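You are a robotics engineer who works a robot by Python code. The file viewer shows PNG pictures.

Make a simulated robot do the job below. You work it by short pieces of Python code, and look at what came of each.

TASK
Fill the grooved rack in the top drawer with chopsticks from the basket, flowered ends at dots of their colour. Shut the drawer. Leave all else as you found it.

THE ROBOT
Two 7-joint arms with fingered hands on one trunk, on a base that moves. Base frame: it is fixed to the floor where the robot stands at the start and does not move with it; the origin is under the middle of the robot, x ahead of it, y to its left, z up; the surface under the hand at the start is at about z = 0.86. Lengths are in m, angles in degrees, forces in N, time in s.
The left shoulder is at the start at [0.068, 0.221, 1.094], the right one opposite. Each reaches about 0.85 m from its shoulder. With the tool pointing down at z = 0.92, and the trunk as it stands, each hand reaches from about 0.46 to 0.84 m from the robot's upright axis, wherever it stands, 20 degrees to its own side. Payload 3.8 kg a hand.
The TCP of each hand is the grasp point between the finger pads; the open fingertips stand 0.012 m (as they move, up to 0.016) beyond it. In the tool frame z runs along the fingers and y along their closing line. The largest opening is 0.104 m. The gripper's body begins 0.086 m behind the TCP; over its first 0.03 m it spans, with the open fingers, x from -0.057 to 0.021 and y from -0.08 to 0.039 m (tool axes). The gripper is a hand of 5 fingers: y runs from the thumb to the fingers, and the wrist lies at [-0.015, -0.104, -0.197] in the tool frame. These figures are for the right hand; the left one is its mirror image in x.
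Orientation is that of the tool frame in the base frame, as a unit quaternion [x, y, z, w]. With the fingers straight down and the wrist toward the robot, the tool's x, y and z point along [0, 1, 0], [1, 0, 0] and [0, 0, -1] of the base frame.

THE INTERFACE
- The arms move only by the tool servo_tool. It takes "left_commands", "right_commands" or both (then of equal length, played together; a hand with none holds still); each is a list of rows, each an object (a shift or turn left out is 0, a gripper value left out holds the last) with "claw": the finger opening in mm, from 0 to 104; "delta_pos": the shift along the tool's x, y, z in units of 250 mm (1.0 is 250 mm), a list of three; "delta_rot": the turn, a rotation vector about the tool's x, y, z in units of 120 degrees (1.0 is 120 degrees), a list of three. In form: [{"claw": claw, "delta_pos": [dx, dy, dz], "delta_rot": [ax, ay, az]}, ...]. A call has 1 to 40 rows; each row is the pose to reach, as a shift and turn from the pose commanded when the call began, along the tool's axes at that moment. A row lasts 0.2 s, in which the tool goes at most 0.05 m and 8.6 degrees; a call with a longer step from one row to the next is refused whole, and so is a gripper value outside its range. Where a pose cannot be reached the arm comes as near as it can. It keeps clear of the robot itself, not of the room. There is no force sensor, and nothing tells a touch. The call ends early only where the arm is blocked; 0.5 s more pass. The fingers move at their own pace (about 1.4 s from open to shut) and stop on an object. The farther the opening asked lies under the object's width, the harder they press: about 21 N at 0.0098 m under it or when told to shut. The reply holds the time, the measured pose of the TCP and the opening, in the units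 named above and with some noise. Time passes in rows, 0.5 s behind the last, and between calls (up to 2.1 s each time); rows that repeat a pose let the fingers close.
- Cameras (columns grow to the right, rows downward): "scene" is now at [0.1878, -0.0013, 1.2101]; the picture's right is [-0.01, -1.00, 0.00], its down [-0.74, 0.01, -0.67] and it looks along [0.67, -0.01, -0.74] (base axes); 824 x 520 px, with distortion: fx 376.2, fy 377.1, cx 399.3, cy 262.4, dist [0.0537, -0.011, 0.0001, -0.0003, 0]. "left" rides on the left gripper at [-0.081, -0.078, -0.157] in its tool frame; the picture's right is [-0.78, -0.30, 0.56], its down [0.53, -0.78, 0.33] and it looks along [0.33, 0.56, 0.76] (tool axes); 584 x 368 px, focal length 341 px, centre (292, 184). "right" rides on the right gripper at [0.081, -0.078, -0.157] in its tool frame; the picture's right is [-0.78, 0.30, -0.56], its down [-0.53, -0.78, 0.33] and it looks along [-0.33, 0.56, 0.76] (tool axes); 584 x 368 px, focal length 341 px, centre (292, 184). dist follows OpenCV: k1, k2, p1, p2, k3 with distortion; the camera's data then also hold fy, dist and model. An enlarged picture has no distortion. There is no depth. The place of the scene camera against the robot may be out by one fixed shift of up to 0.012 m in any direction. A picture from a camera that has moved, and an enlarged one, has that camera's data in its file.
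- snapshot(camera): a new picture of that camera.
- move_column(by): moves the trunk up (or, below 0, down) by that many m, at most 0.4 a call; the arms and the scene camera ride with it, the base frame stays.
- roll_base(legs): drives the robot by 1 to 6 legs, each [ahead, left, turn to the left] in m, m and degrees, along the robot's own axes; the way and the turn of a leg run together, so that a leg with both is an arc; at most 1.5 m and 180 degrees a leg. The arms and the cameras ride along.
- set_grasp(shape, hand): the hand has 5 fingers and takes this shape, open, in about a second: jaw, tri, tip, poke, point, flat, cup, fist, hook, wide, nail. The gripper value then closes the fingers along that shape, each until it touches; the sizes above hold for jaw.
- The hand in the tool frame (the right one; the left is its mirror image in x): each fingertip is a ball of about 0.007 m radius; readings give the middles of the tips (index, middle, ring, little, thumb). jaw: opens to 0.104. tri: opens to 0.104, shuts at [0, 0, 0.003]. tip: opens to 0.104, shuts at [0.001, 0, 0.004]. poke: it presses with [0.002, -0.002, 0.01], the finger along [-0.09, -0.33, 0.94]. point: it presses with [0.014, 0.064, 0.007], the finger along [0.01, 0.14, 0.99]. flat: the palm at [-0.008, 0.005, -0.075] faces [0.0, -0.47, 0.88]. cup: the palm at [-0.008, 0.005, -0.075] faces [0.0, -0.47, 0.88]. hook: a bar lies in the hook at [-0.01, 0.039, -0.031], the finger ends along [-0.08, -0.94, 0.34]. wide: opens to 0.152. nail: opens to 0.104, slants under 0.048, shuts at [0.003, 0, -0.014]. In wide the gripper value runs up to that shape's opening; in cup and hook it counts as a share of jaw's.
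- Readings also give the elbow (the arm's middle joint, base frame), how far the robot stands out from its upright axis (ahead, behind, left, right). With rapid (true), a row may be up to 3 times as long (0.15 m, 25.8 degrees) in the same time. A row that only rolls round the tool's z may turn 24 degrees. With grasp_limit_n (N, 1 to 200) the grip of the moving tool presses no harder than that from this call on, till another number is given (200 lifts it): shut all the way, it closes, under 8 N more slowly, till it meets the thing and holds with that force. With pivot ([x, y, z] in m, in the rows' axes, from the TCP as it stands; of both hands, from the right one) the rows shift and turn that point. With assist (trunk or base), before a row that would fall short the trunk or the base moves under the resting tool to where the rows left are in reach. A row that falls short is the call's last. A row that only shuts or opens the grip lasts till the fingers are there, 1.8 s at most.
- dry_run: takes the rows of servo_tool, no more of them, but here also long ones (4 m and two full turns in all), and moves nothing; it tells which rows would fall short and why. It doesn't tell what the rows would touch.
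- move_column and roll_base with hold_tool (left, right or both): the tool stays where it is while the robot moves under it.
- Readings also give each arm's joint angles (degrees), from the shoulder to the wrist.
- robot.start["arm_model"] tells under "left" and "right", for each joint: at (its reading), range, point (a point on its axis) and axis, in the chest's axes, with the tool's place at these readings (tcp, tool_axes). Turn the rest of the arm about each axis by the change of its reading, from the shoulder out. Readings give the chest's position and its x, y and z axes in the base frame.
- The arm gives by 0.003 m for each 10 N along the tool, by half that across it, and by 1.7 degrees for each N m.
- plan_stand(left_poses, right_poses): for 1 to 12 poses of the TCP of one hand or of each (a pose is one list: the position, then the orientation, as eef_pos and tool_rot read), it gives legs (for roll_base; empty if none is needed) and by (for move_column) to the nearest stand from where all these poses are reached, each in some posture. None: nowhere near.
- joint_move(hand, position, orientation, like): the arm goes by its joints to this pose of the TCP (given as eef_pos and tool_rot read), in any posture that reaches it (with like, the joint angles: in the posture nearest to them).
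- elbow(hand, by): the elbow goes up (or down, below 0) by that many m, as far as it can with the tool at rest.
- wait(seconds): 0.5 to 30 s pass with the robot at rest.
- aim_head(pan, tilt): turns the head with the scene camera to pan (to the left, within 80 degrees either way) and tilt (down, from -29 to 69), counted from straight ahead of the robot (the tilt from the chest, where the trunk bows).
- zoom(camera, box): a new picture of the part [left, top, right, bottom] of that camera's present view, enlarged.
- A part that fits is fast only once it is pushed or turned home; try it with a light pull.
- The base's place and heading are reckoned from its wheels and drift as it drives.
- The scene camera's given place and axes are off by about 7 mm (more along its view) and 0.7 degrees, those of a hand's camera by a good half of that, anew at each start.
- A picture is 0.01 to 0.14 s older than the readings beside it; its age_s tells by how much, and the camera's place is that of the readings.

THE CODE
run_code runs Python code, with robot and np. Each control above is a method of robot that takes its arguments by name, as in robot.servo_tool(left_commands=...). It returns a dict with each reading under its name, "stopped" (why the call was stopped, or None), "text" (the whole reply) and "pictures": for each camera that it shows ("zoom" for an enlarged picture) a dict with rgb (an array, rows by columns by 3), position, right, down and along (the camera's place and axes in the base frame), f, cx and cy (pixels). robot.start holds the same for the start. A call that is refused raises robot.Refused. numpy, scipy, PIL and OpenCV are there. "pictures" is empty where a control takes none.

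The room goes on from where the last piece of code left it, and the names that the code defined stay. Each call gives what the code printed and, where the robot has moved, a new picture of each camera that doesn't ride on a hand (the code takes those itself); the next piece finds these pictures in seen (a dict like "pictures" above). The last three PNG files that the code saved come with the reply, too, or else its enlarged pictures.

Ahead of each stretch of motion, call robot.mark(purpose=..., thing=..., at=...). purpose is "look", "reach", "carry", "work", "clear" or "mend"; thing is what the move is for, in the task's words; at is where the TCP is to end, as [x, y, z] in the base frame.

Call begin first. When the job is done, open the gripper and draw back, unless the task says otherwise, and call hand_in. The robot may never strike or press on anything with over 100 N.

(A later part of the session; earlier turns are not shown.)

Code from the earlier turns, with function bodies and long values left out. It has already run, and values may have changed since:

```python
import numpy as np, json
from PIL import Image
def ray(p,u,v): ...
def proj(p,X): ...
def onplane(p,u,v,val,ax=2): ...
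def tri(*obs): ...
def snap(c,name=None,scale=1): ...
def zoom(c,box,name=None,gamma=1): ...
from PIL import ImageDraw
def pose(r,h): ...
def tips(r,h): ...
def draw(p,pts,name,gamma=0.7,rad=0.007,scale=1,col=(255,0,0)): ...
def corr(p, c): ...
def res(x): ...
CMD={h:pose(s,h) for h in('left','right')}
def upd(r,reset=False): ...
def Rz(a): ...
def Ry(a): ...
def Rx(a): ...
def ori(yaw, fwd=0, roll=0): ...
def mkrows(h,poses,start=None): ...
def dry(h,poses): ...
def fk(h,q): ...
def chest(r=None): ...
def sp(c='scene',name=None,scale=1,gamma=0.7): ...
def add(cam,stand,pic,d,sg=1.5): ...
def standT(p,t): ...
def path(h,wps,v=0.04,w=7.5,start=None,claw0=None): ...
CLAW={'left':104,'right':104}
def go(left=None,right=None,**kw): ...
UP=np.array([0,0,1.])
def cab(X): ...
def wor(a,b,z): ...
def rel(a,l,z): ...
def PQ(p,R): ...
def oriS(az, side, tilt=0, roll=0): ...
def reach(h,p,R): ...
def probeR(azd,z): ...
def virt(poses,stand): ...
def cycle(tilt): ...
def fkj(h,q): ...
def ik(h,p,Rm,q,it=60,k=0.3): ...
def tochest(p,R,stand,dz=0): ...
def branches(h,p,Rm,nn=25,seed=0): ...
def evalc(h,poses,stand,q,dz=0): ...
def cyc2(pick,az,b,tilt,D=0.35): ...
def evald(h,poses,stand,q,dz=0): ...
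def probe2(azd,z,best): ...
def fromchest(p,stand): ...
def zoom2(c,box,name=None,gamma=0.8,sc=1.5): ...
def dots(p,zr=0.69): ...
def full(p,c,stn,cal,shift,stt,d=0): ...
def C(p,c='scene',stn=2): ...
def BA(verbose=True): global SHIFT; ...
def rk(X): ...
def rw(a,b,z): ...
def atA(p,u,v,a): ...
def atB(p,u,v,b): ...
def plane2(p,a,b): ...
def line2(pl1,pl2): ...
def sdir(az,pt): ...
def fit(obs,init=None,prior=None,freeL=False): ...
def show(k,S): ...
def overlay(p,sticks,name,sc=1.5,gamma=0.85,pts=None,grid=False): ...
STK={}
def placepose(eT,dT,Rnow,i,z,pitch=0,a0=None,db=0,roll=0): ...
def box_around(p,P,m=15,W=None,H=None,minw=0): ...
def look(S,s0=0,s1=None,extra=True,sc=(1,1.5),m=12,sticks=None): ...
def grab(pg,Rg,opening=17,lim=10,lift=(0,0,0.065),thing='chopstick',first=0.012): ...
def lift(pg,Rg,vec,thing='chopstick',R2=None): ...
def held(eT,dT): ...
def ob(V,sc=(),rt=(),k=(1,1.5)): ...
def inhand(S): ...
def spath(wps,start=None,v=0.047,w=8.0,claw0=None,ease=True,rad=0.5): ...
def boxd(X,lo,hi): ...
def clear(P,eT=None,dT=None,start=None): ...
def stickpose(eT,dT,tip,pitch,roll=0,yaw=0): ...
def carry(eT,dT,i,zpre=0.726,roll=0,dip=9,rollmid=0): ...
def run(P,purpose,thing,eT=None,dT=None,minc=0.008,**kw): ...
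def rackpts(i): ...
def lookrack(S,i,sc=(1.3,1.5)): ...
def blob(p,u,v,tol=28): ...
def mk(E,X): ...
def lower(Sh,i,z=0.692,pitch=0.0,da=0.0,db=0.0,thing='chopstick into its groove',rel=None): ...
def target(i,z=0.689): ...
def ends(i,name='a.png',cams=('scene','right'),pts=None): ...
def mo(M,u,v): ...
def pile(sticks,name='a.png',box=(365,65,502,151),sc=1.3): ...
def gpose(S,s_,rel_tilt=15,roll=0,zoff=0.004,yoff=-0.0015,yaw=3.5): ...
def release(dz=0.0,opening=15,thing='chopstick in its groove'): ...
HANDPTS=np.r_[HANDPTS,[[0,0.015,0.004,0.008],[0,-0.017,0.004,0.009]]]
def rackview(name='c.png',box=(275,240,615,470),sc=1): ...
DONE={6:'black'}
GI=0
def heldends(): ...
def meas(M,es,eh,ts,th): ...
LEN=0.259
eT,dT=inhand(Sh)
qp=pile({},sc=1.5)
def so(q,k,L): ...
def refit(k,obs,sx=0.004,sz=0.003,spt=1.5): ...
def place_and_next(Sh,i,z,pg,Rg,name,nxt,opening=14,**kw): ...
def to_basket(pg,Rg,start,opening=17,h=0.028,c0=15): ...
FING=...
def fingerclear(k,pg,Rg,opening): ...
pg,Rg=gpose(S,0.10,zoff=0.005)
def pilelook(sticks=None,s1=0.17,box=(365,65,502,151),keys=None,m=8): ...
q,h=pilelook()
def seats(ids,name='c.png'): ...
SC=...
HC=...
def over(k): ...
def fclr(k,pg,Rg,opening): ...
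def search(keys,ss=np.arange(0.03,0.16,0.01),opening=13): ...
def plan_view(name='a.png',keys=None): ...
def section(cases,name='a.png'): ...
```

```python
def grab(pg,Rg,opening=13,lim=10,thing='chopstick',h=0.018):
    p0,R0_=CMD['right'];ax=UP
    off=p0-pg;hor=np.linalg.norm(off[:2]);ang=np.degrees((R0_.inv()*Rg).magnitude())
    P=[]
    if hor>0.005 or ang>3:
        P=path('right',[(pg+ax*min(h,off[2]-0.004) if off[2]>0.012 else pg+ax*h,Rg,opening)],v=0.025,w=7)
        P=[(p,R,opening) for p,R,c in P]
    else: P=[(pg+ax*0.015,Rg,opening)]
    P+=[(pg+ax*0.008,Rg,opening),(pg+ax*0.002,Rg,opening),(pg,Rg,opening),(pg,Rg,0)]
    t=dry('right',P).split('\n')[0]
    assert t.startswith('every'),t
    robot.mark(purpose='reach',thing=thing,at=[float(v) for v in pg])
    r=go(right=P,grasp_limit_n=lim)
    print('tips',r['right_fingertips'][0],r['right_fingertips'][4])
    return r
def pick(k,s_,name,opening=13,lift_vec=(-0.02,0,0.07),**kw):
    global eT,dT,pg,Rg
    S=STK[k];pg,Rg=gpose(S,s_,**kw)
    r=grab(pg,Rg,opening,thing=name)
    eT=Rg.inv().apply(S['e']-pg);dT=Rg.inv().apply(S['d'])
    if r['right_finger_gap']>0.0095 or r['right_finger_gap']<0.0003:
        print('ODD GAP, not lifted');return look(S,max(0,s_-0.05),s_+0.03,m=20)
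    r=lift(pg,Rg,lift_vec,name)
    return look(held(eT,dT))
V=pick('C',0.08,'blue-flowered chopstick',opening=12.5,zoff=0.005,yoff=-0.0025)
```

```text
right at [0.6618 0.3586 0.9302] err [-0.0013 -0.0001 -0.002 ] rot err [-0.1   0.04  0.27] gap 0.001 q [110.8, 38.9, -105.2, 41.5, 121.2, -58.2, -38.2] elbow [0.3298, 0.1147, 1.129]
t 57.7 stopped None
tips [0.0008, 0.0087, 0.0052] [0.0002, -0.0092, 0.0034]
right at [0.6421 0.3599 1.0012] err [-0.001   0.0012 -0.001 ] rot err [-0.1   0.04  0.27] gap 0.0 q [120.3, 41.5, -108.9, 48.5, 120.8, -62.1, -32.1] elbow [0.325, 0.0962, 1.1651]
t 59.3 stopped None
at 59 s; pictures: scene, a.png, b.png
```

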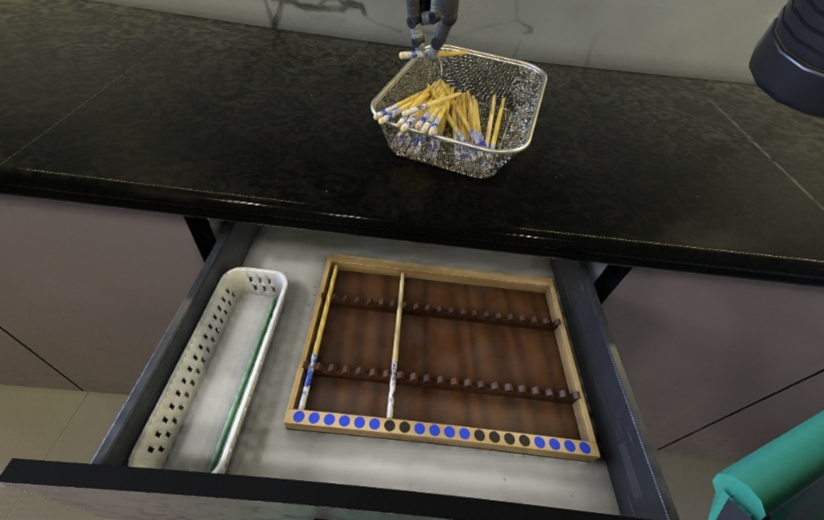

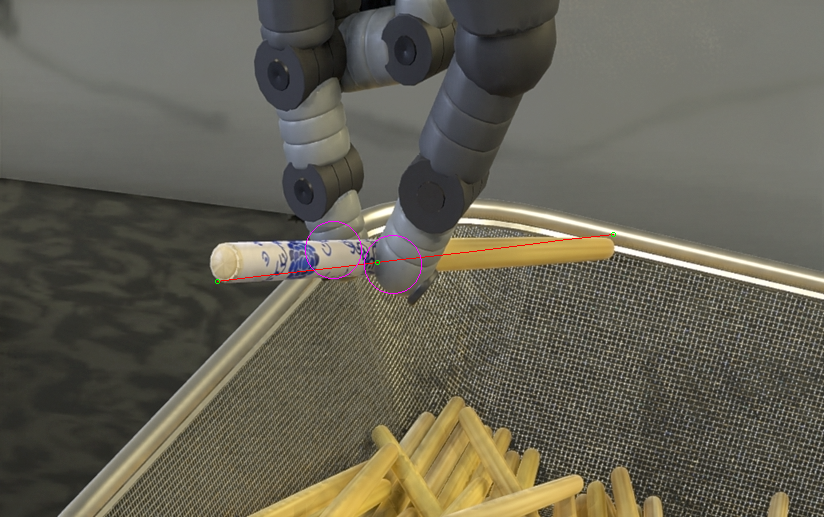

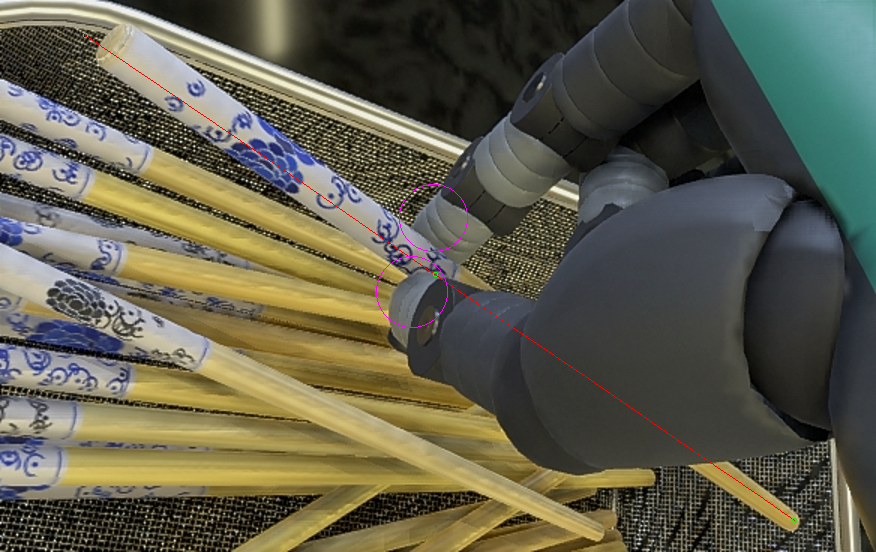

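```python
def take(k,i,name,sc,rt,zpre=0.722,**kw):
    global eT,dT,GI
    Sh=fit(ob(V,sc,rt),held(eT,dT));show(k,Sh);eT,dT=inhand(Sh);GI=i
    STK.pop(k,None)
    return run(carry(eT,dT,GI,zpre=zpre,**kw),'carry',name+' to its groove',eT,dT)
r=take('C',1,'blue-flowered chopstick',[('e',224,261),('t',610,249)],[('e',116,46),('s',448,274),('t',793,522)])
```

```text
C end [0.5731 0.3864 1.0162] az -22.5 pitch -14.1 L 0.2591 cost 4.9 tip [0.8053 0.2903 0.9531]
in tool: dir [-0.9575  0.0636  0.2814] yaw 3.8 tilt 16.3 grip at 0.0764 nearest [ 0.0013 -0.0012  0.0046]
18 rows {'hand-front': 0.036, 'stick-counter': 0.019, 'stick-rim': 0.019} every row is in reach
right at [0.2974 0.4295 0.7252] err [-0.0003 -0.0012 -0.0015] rot err [ 0.08 -0.06  0.15] gap 0.0 q [100.0, 52.6, -122.4, 124.8, 27.5, -37.8, 39.9] elbow [0.3217, 0.043, 1.0743]
t 63.4 stopped None
at 63 s; pictures: scene
```

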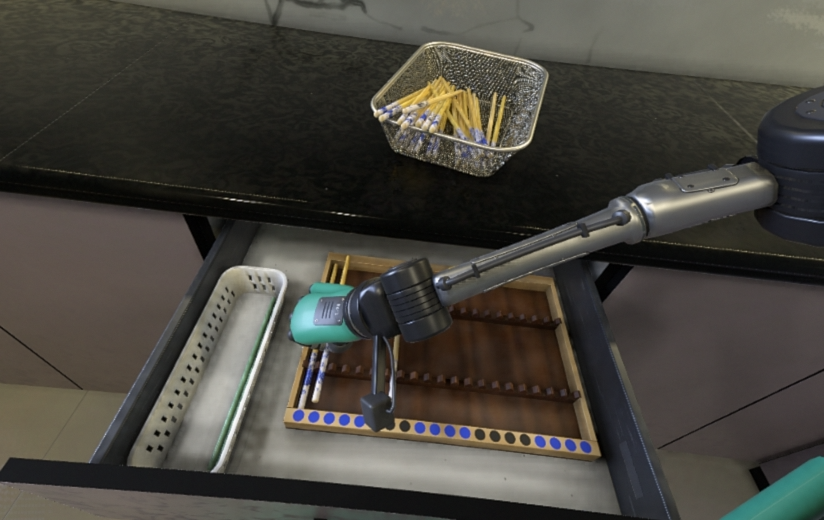

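```python
M=ends(GI,pts=heldends());qp=pile(STK,'b.png',sc=1.3)
```

```text
at 63 s; pictures: a.png, b.png
```

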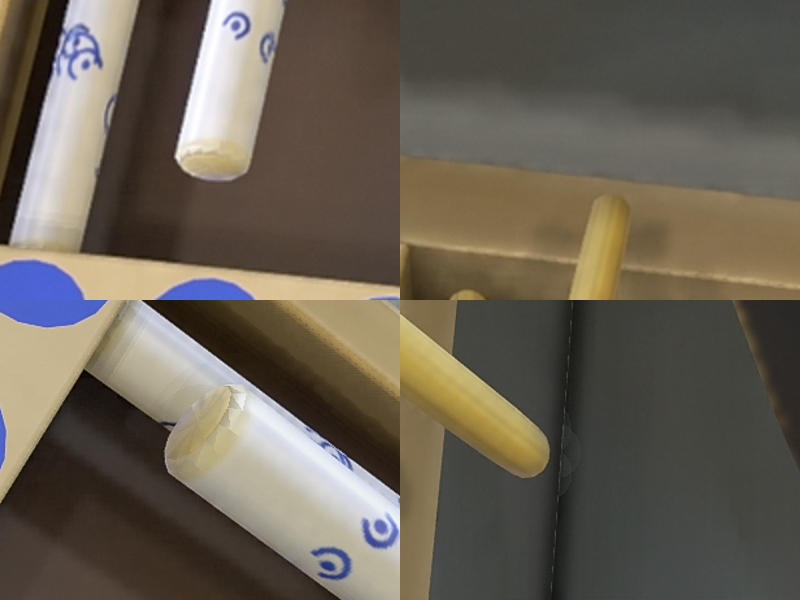

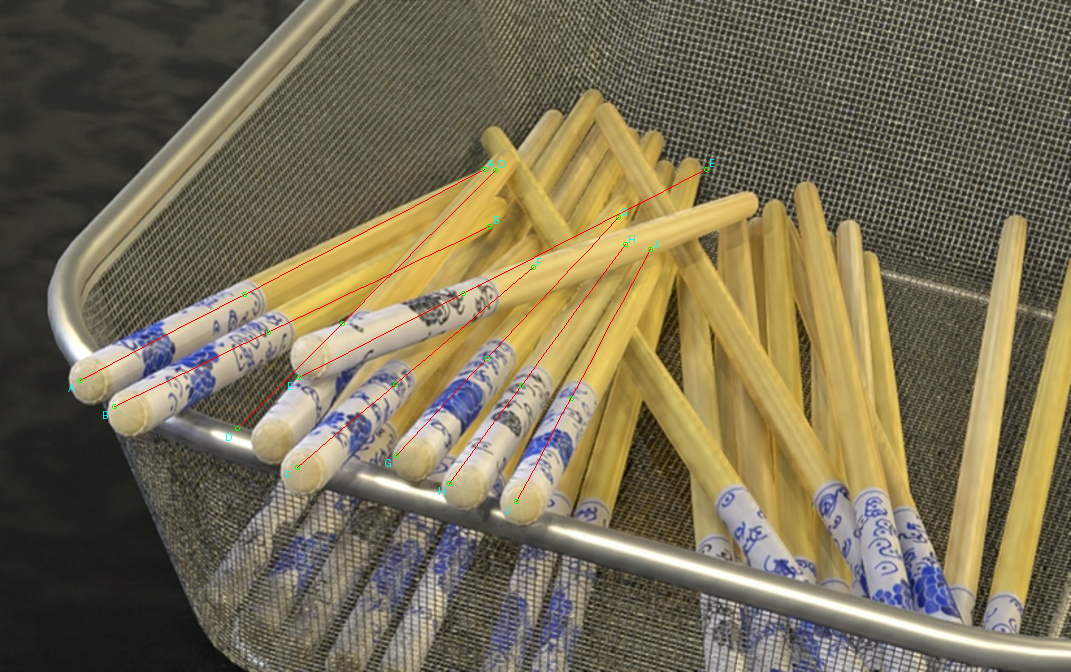

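```python
Sh=meas(M,(212,164),(205,432),(611,199),(538,461));eT,dT=inhand(Sh)
refit('E',so(qp,1.3,[('e',310,356),('s',490,295),('t',753,204)]),sz=0.005,spt=3)
S=STK['E'];pg,Rg=gpose(S,0.11,zoff=0.005)
r=place_and_next(Sh,GI,0.700,pg,Rg,'blue-flowered chopstick','black-flowered chopstick',opening=13)
DONE[GI]='blue'
```

```text
end [ 0.0072 -0.0224  0.7292] 0.0004 tip [ 0.265  -0.0219  0.7169] 0.0001 L 0.2581 fit [ 0.0069 -0.0222  0.7289] [ 0.2656 -0.022   0.7171] cost 0.3 groove b -0.0199
in tool: dir [-0.9437  0.0645  0.3245] yaw 3.9 tilt 18.9 grip at 0.0802 nearest [ 0.0003 -0.0034  0.0015]
E end [0.5442 0.3733 0.9543] az -20.2 pitch -14.2 L 0.2590 cost 0.5 tip [0.7798 0.2864 0.8909]
turn [ 0.2 -2.6 -0.1] shift [ 0.004   0.0022 -0.023 ]
right at [0.3011 0.432  0.7   ] err [-0.0003 -0.0012 -0.0015] rot err [ 0.14 -0.03  0.24] gap 0.0127 q [95.3, 50.4, -122.4, 121.8, 18.7, -38.4, 44.4] elbow [0.3219, 0.0504, 1.0598]
t 65.7 stopped None
15 rows {'hand-front': 0.022, 'hand-rim': 0.026} every row is in reach
right at [0.6448 0.3382 0.9617] err [-0.      0.0003  0.0014] rot err [ 0.11  0.06 -0.03] gap 0.0177 q [117.3, 44.7, -109.1, 49.5, 124.1, -60.8, -37.9] elbow [0.3288, 0.0831, 1.1483]
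t 69.2 stopped None
at 69 s; pictures: scene
```

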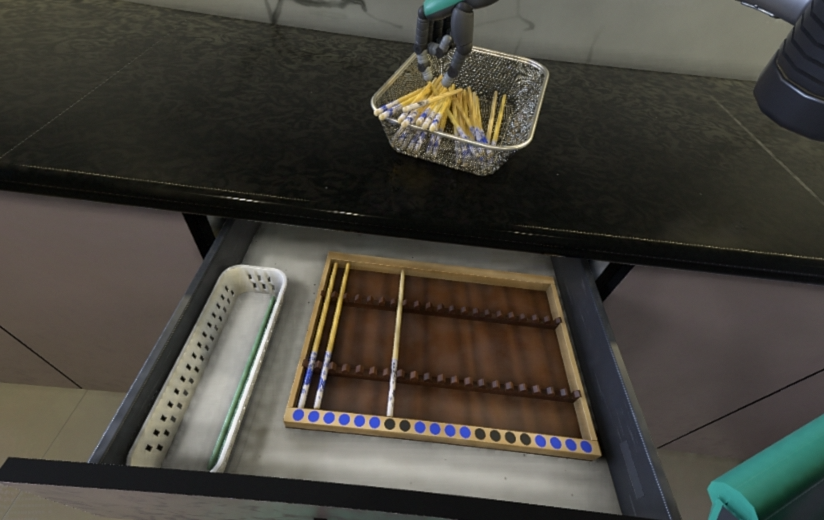

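```python
q,h=pilelook({},keys=list(STK));seats([1])
```

```text
at 69 s; pictures: a.png, b.png, c.png
```

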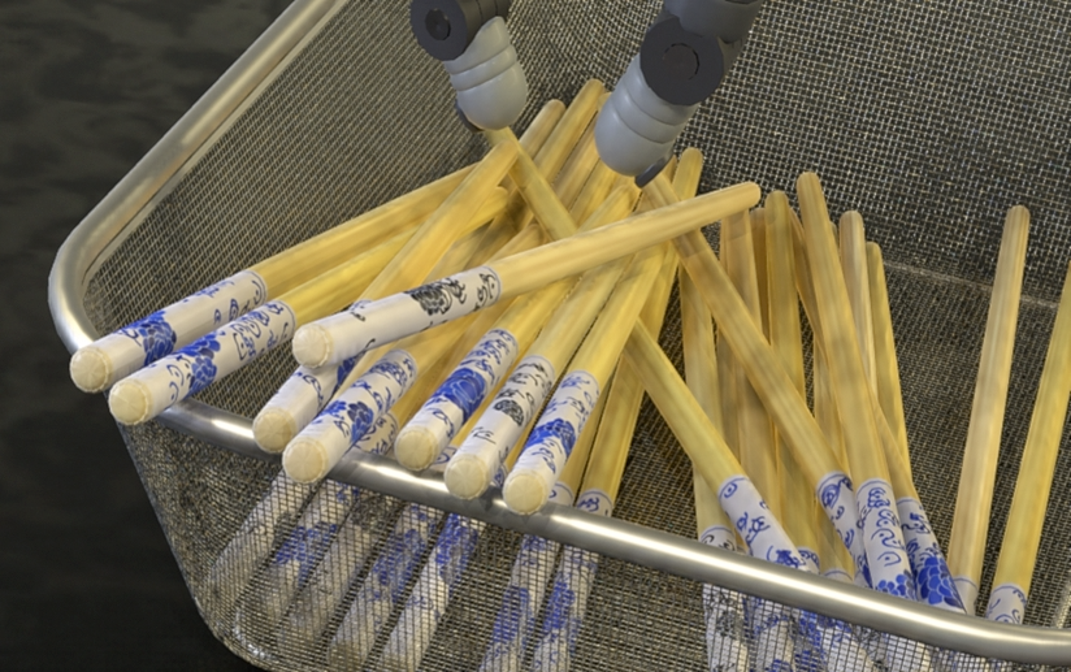

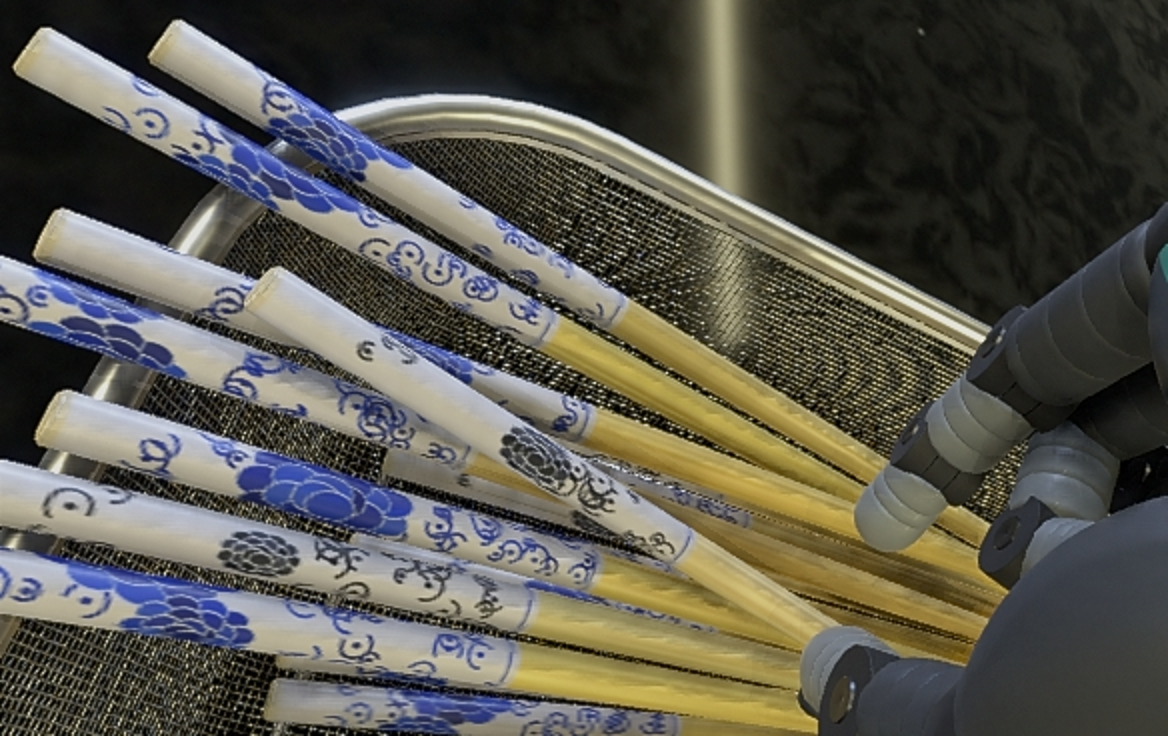

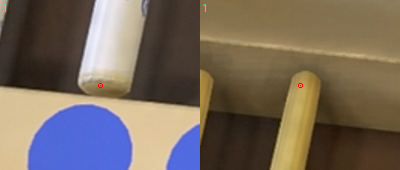

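```python
def refit2(SC,HC,ks=1.3,kh=2):
    for k in SC: STK[k]=fit(so(q,ks,SC[k])+so(h,kh,HC[k]),STK.get(k));show(k,STK[k])
refit2(dict(A=[('e',89,370),('s',253,288),('o',440,195)],B=[('e',128,402),('s',280,318),('t',500,194)],D=[('e',273,430),('o',400,275),('t',510,148)],E=[('e',311,346),('s',490,284),('t',755,194)],F=[('e',304,461),('s',400,368),('o',450,325)],G=[('e',415,448),('s',500,346),('t',628,192)],H=[('e',466,478),('s',538,372),('o',610,275)],J=[('e',524,493),('s',580,386),('o',650,265)]),
dict(A=[('e',165,43),('s',617,313),('o',860,460)],B=[('e',29,51),('s',548,332),('o',830,481)],D=[('e',49,236),('s',590,423),('o',850,522)],E=[('e',262,291),('s',684,549),('o',800,626)],F=[('o',10,285),('s',465,459),('o',880,615)],G=[('e',52,419),('s',597,575),('o',760,620)],H=[('o',5,493),('s',530,610),('o',780,667)],J=[('o',5,582),('s',512,667),('o',780,707)]))
section([('E',s_,dict(zoff=0.005),13) for s_ in(0.06,0.085,0.11,0.135)])
search('E',np.arange(0.06,0.17,0.01))
```

```text
A end [0.5264 0.4094 0.9526] az -13.5 pitch -13.7 L 0.2590 cost 0.8 tip [0.7711 0.3506 0.8912]
B end [0.5125 0.4002 0.9553] az -12.1 pitch -14.3 L 0.2590 cost 1.1 tip [0.7579 0.3477 0.8913]
D end [0.5198 0.376  0.9507] az -6.6 pitch -12.1 L 0.2590 cost 3.2 tip [0.7714 0.347  0.8966]
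E end [0.545  0.3728 0.9538] az -20.2 pitch -14.1 L 0.2590 cost 1.9 tip [0.7808 0.2863 0.8906]
F end [0.4981 0.3697 0.9582] az -9.5 pitch -14.2 L 0.2590 cost 4.0 tip [0.7457 0.3282 0.8946]
G end [0.5251 0.3513 0.9485] az -7.8 pitch -13.3 L 0.2590 cost 2.4 tip [0.7749 0.317  0.8889]
H end [0.5127 0.3422 0.9514] az -6.8 pitch -14.2 L 0.2590 cost 0.9 tip [0.7621 0.3123 0.8881]
J end [0.5103 0.3318 0.9516] az -5.8 pitch -14.0 L 0.2590 cost 2.8 tip [0.7603 0.3063 0.8889]
E under {} 0.06:-3(0,0) 0.07:-3(0,-2) 0.08:-3(-15,2) 0.09:-2(0,2) 0.10:-2(0,0) 0.11:-3(-15,-2) 0.12:-3(0,2) 0.13:-2(0,2) 0.14:-2(0,0) 0.15:-1(0,-2) 0.16:-2(0,0) 0.17:0(15,2)
at 69 s; pictures: a.png
```

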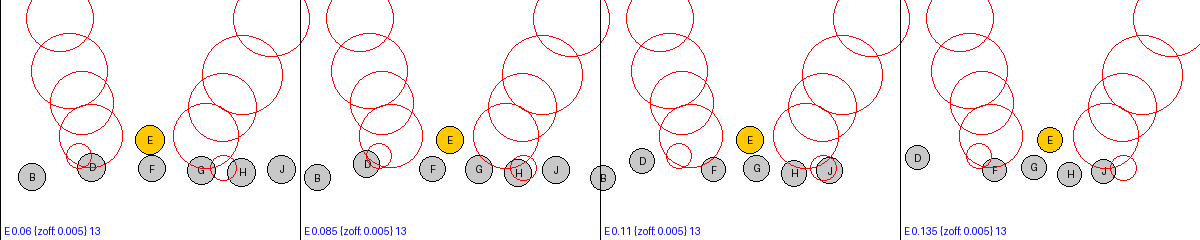

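```python
V=pick('E',0.11,'black-flowered chopstick',opening=13,zoff=0.006,yoff=-0.002,roll=-6)
```

```text
right at [0.6469 0.3399 0.9316] err [ 0.0009  0.0013 -0.0011] rot err [-0.11 -0.   -0.14] gap 0.0114 q [113.8, 39.0, -109.2, 41.6, 123.0, -64.8, -40.6] elbow [0.3317, 0.1112, 1.1367]
t 70.9 stopped None
tips [0.0008, 0.0096, 0.0023] [0.0004, -0.0087, 0.0019]
ODD GAP, not lifted
at 71 s; pictures: scene, a.png, b.png
```

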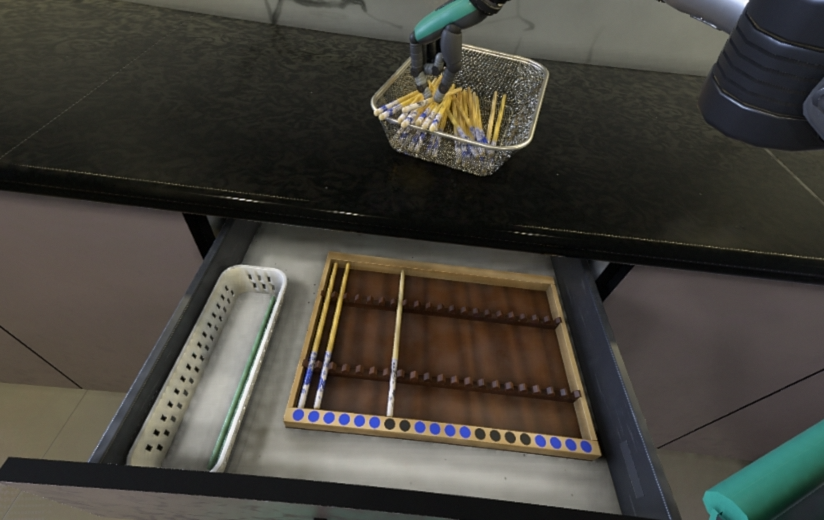

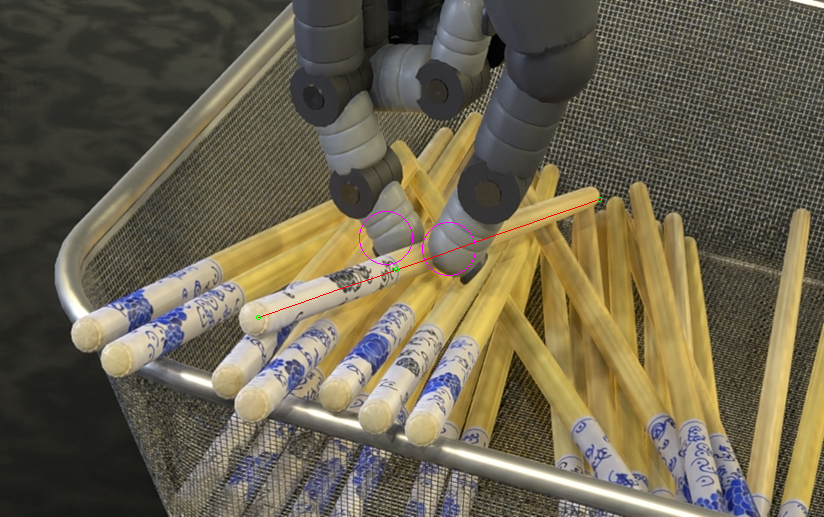

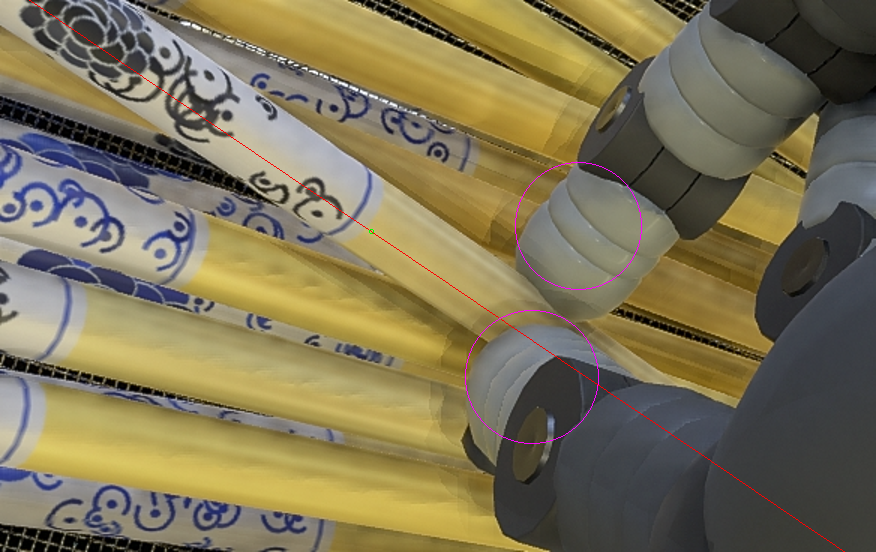

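```python
def tipsep(r): t=np.array(r['right_fingertips']);return np.linalg.norm(t[0]-t[4])
def pick(k,s_,name,opening=13,lift_vec=(-0.02,0,0.07),**kw):
    global eT,dT,pg,Rg
    S=STK[k];pg,Rg=gpose(S,s_,**kw)
    r=grab(pg,Rg,opening,thing=name)
    eT=Rg.inv().apply(S['e']-pg);dT=Rg.inv().apply(S['d']);print('tip separation',round(tipsep(r),4))
    if not 0.0155<tipsep(r)<0.0215:
        print('ODD, not lifted');return look(S,max(0,s_-0.05),s_+0.03,m=20)
    r=lift(pg,Rg,lift_vec,name);print('tip separation',round(tipsep(r),4))
    return look(held(eT,dT))
r=lift(pg,Rg,(-0.02,0,0.07),'black-flowered chopstick');print(tipsep(r))
V=look(held(eT,dT))
```

```text
right at [0.6256 0.3386 1.0021] err [-0.0004  0.     -0.0006] rot err [ 0.11 -0.04 -0.02] gap 0.0002 q [121.1, 41.5, -108.6, 47.8, 120.1, -69.9, -34.8] elbow [0.3243, 0.0941, 1.169]
t 72.5 stopped None
0.008696551040498757
at 73 s; pictures: scene, a.png, b.png
```

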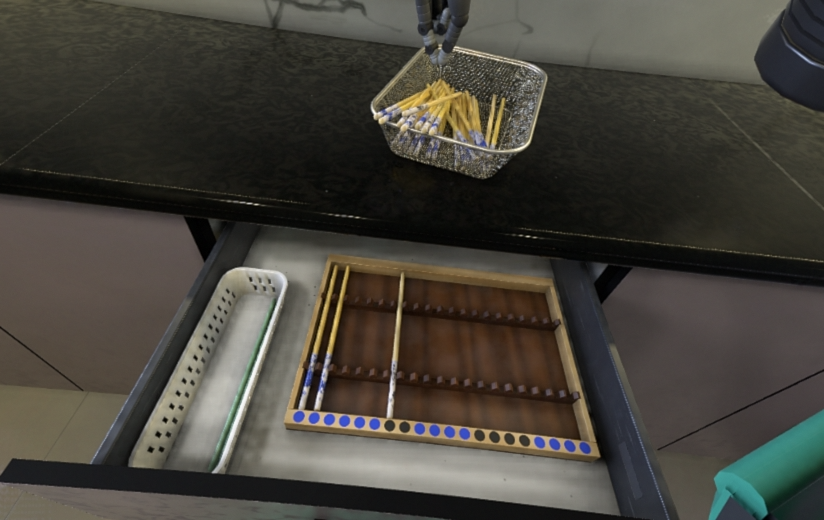

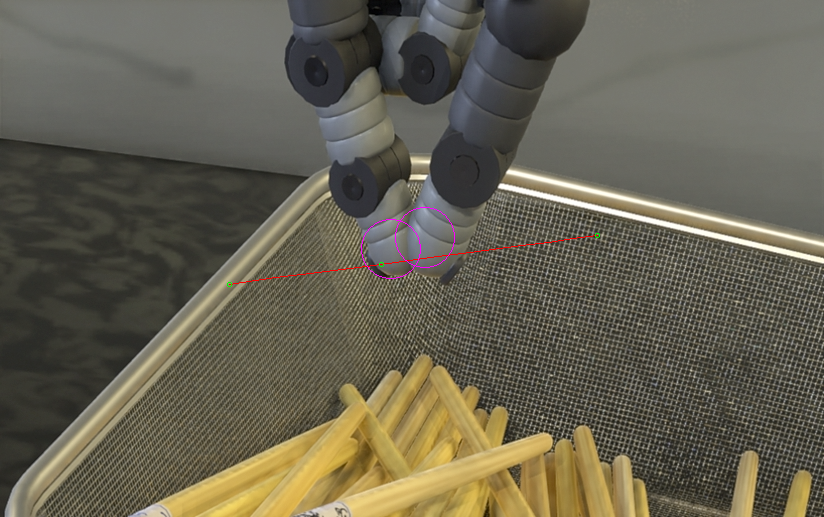

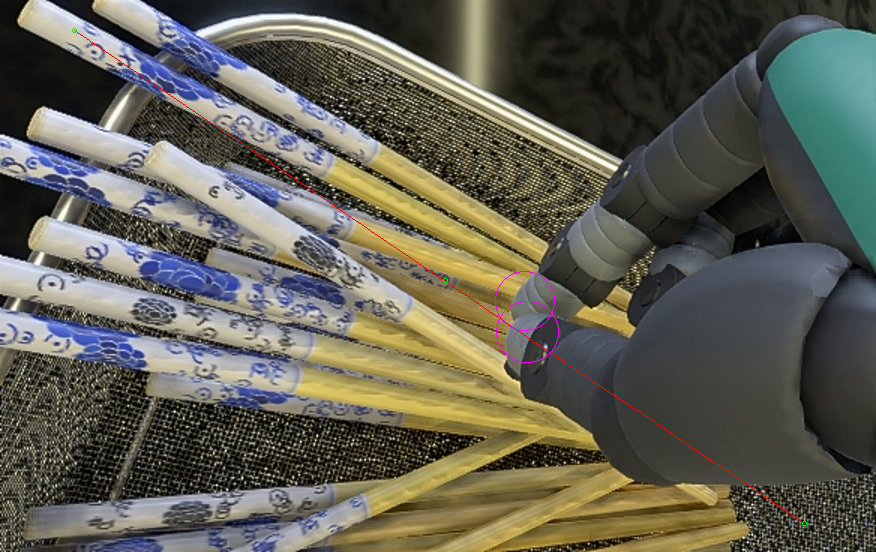

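```python
robot.mark(purpose='mend',thing='black-flowered chopstick',at=[float(v) for v in pg])
r=upd(robot.set_grasp(shape='nail',hand='right'));CLAW['right']=104
print(r['right_fingertips'])
pre=pg+UP*0.03
P=spath([(pg+[-0.012,0,0.062],Rg,50,0.004),(pre,Rg,17,0.02)],claw0=104,ease=False)
print(len(P),[round(c) for _,_,c in P])
r=go(right=P);print(r['right_fingertips'])
```

```text
[[-0.0003, 0.0571, 0.003], [-0.0084, -0.0036, -0.0474], [-0.025, -0.007, -0.0568], [-0.0368, -0.008, -0.0628], [-0.0001, -0.0558, 0.0026]]
5 [87, 69, 52, 35, 17]
right at [0.645  0.3382 0.9619] err [-0.001  -0.0004 -0.0008] rot err [-0.02 -0.14 -0.13] gap 0.0255 q [114.8, 38.2, -106.4, 39.6, 120.9, -68.4, -40.2] elbow [0.3282, 0.115, 1.1482]
t 75.1 stopped None
[[0.0024, 0.0173, -0.0126], [-0.0088, -0.0035, -0.0472], [-0.0243, -0.0072, -0.0552], [-0.0364, -0.0081, -0.0612], [0.0019, -0.0185, -0.0153]]
at 75 s; pictures: scene
```

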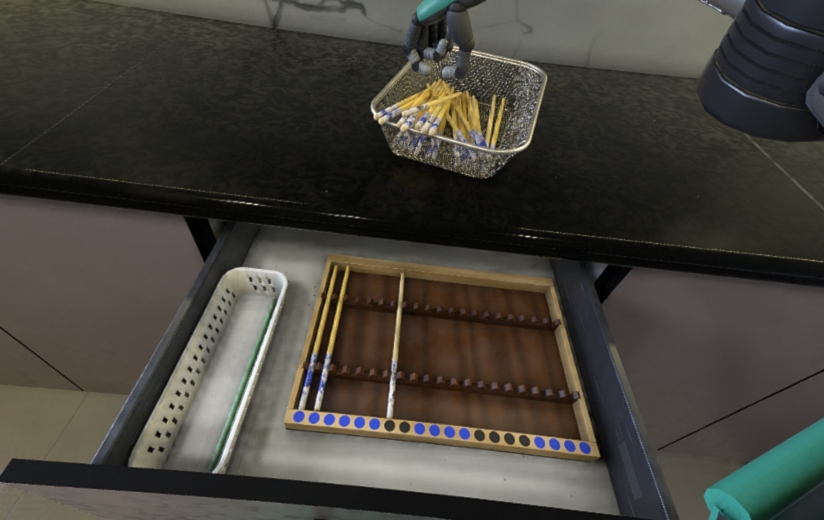

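```python
print(dry('right',[(*CMD['right'],None)]))
V=look(STK['E'],0.0,0.16,m=20,sc=(1.3,1.8))
```

```text
every row is in reach
right fingertips at the last pose, as now bent (base frame): [[0.649, 0.356, 0.973], [0.654, 0.337, 1.01], [0.667, 0.33, 1.018], [0.677, 0.325, 1.025], [0.637, 0.325, 0.979]]
at 75 s; pictures: scene, a.png, b.png
```

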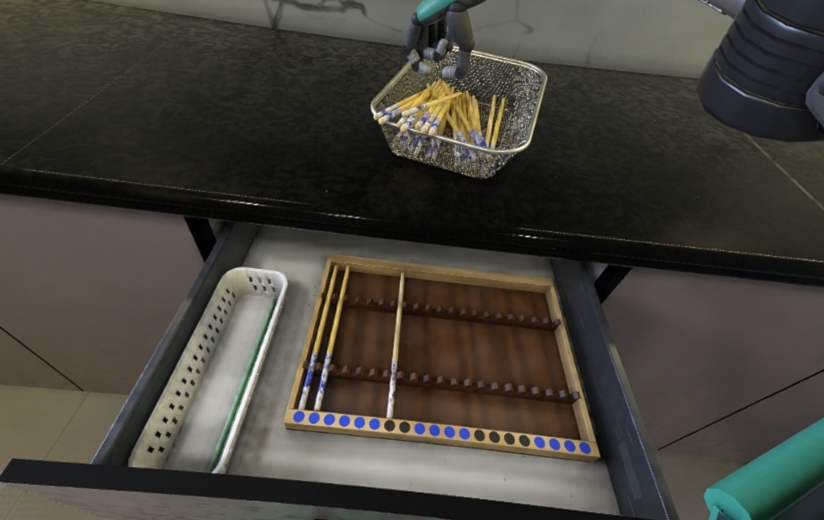

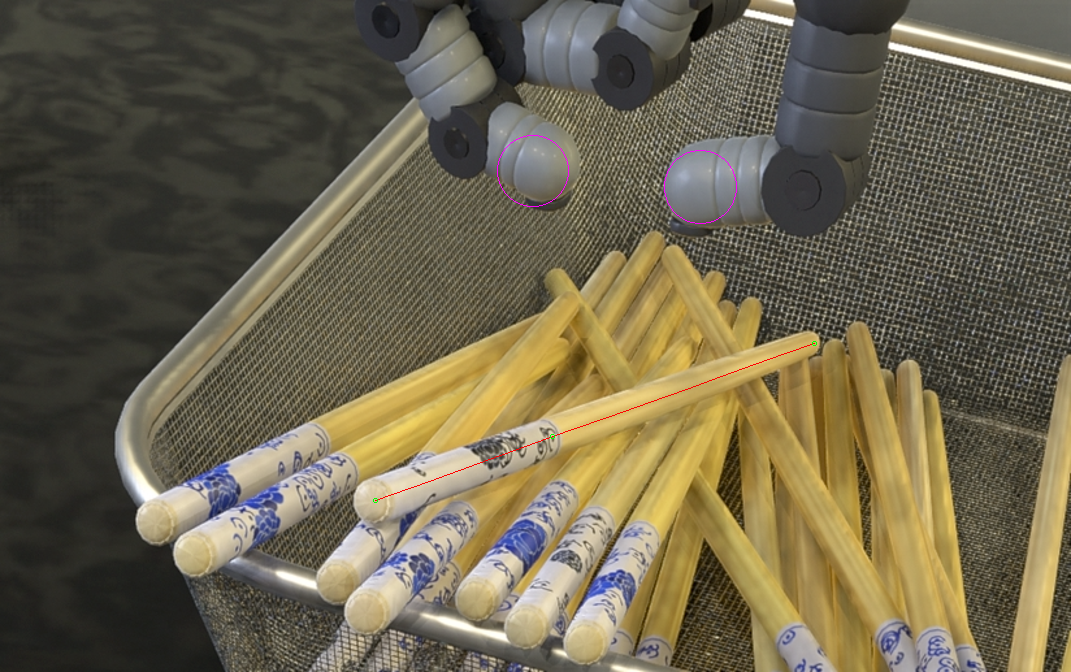

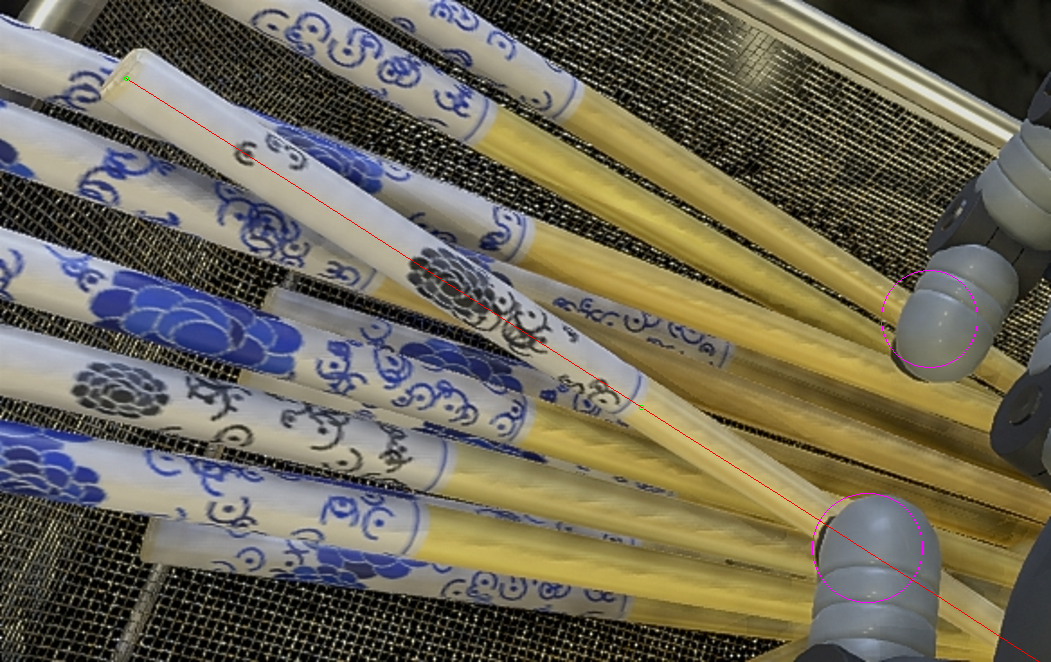

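```python
STK['E']=fit(ob(V,[('e',372,502),('s',553,432),('t',816,341)],[('e',124,75),('s',635,396),('o',820,512)],(1.3,1.8)),STK['E']);show('E',STK['E'])
S=STK['E'];pg,Rg=gpose(S,0.108,rel_tilt=13,roll=2,zoff=-0.010,yoff=-0.0005,yaw=0)
r=grab(pg,Rg,17,lim=5,thing='black-flowered chopstick',h=0.02);print(tipsep(r))
eT=Rg.inv().apply(S['e']-pg);dT=Rg.inv().apply(S['d'])
V=look(S,0.06,0.14,m=20)
```

```text
E end [0.5445 0.3739 0.9538] az -20.3 pitch -13.8 L 0.2590 cost 2.5 tip [0.7803 0.2865 0.8919]
right at [0.6423 0.3373 0.917 ] err [-0.0007 -0.001  -0.001 ] rot err [-0.02 -0.13 -0.19] gap 0.003 q [110.6, 46.8, -105.6, 50.2, 127.1, -57.2, -44.3] elbow [0.3259, 0.0725, 1.1229]
t 78.0 stopped None
tips [0.0044, 0.0066, -0.0137] [0.0028, -0.0117, -0.0154]
0.018448306155308677
at 78 s; pictures: scene, a.png, b.png
```

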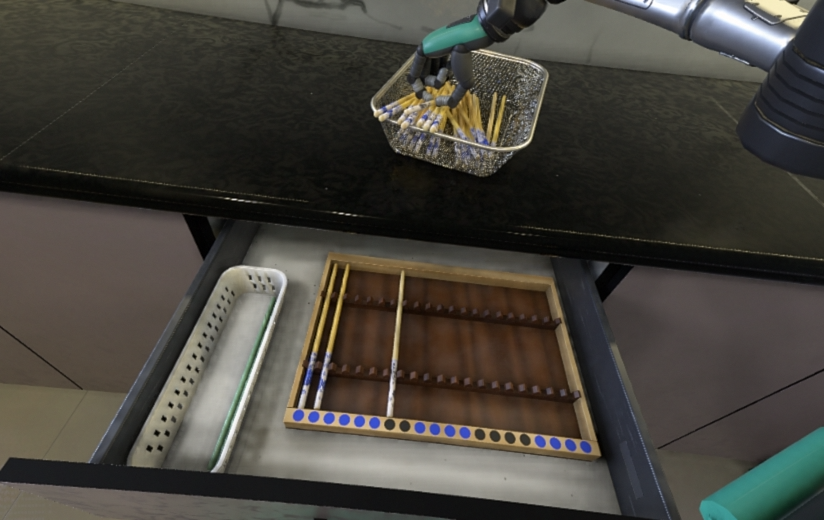

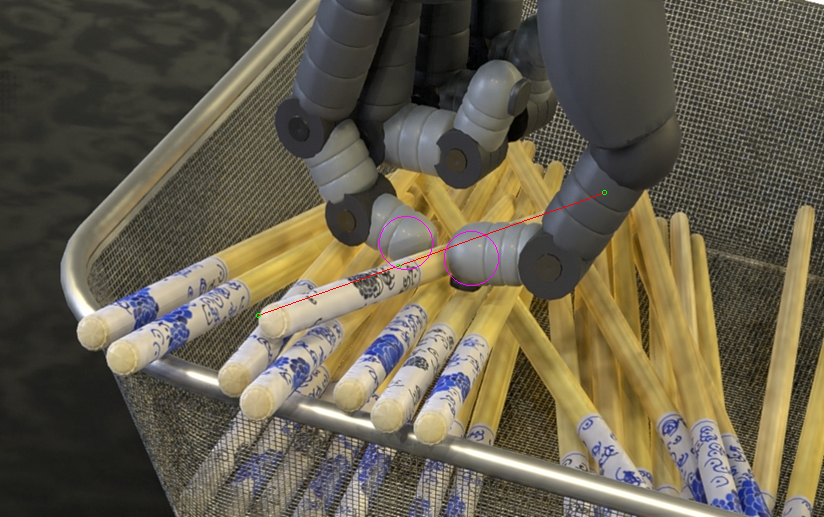

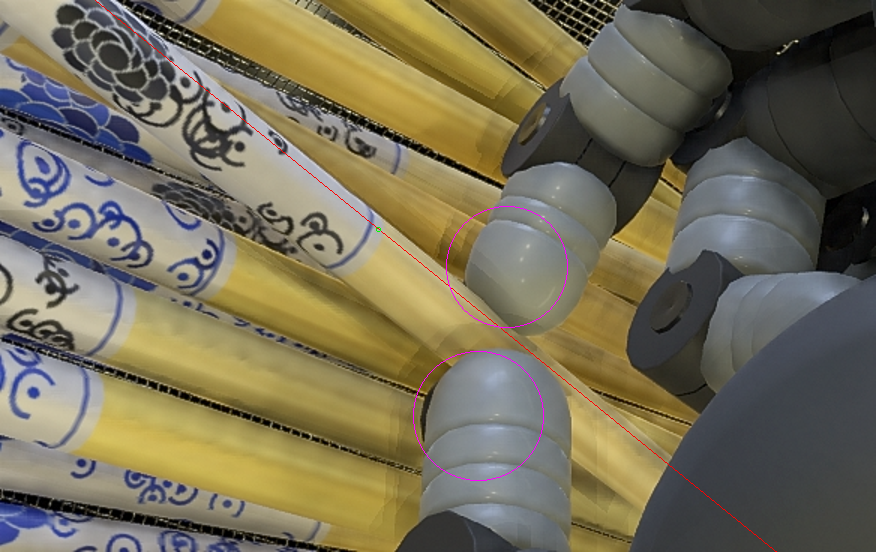

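```python
def lift_slow(pg,Rg,thing,vec=(-0.02,0,0.07)):
    vec=np.array(vec,float)
    robot.mark(purpose='carry',thing=thing,at=[float(v) for v in pg+vec])
    P=[(pg+UP*z,Rg,0) for z in(0.007,0.015,0.024)]+path('right',[(pg+vec,Rg,0)],start=(pg+UP*0.024,Rg),claw0=0,v=0.02)
    return go(right=P)
r=lift_slow(pg,Rg,'black-flowered chopstick',(-0.02,0,0.075));print(tipsep(r),r['right_fingertips'][0],r['right_fingertips'][4])
V=look(held(eT,dT))
```

```text
right at [0.6227 0.3388 0.9923] err [-0.0003  0.0005 -0.0007] rot err [-0.04 -0.24 -0.2 ] gap 0.0029 q [119.2, 49.5, -105.7, 56.6, 123.4, -62.5, -36.8] elbow [0.3204, 0.0578, 1.1549]
t 79.7 stopped None
0.018448306155308677 [0.0044, 0.0066, -0.0137] [0.0028, -0.0117, -0.0154]
at 80 s; pictures: scene, a.png, b.png
```

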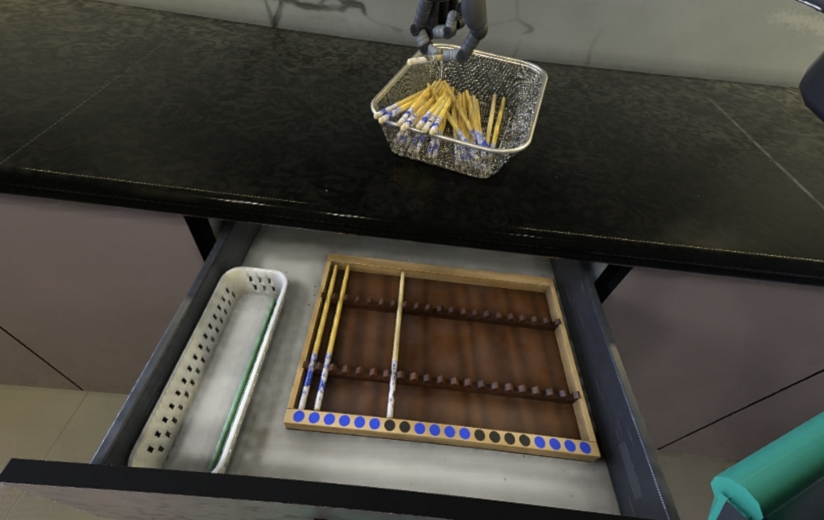

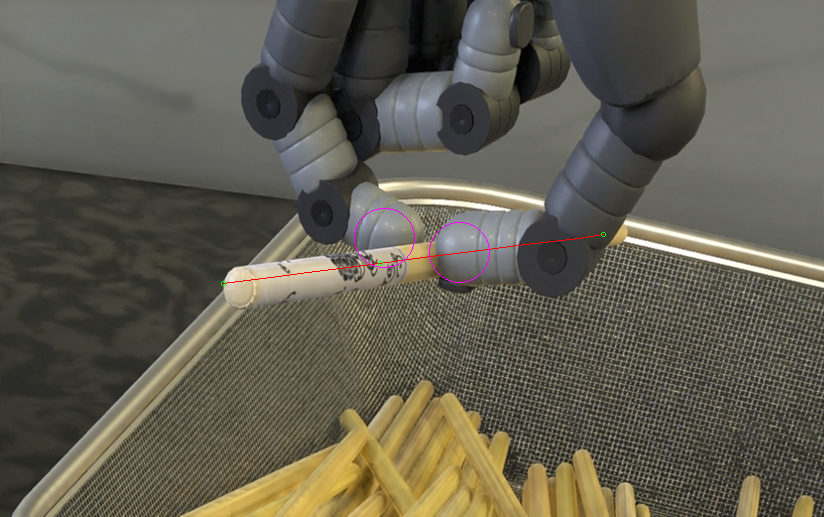

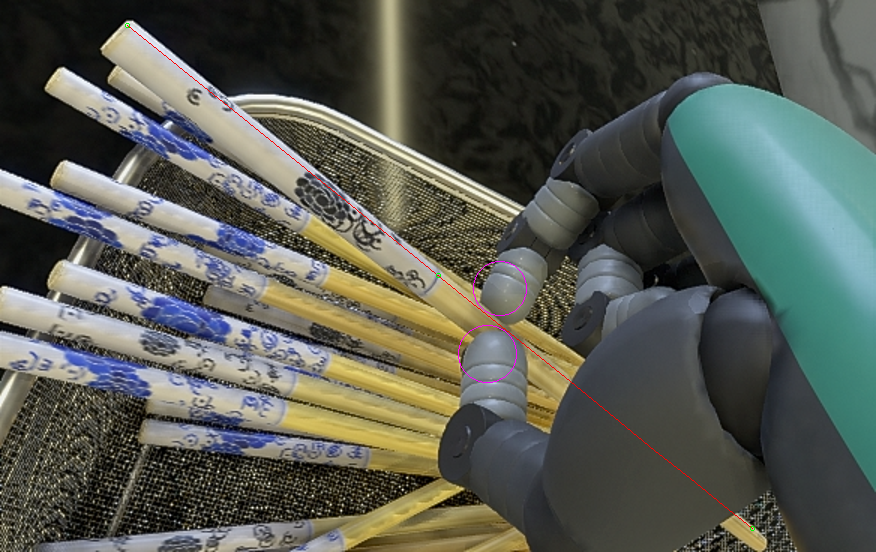

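```python
HANDPTS=np.r_[HANDPTS,[[0.002,-0.033,-0.015,0.0095],[0.002,-0.045,-0.04,0.012],[0.002,0.036,-0.035,0.008]]]
r=take('E',7,'black-flowered chopstick',[('e',239,288),('t',623,235)],[('e',118,39),('s',431,285),('t',760,545)])
```

```text
E end [0.5229 0.3717 1.0275] az -21.0 pitch -13.0 L 0.2591 cost 2.7 tip [0.7585 0.2811 0.9691]
in tool: dir [-0.9774 -0.0116  0.2109] yaw -0.7 tilt 12.2 grip at 0.1104 nearest [-0.0021 -0.0044 -0.0098]
16 rows {'hand-rim': 0.028, 'stick-counter': 0.02, 'stick-rim': 0.017} every row is in reach
right at [0.3384 0.3167 0.7106] err [-0.001  -0.0002 -0.0014] rot err [-0.16  0.11  0.3 ] gap 0.0025 q [97.4, 76.5, -122.3, 123.0, 60.5, -22.6, -9.7] elbow [0.2624, -0.0618, 1.0771]
t 83.3 stopped None
at 83 s; pictures: scene
```

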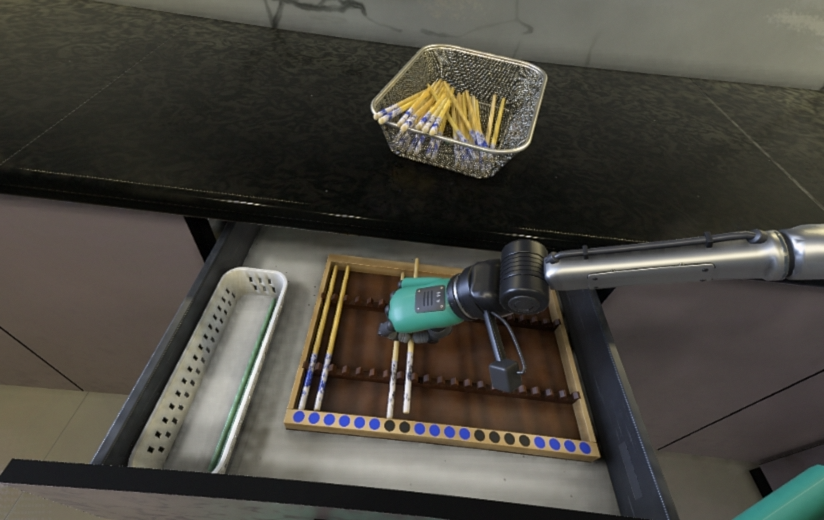

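```python
M=ends(GI,pts=heldends());qp=pile(STK,'b.png',sc=1.3)
```

```text
at 83 s; pictures: a.png, b.png
```

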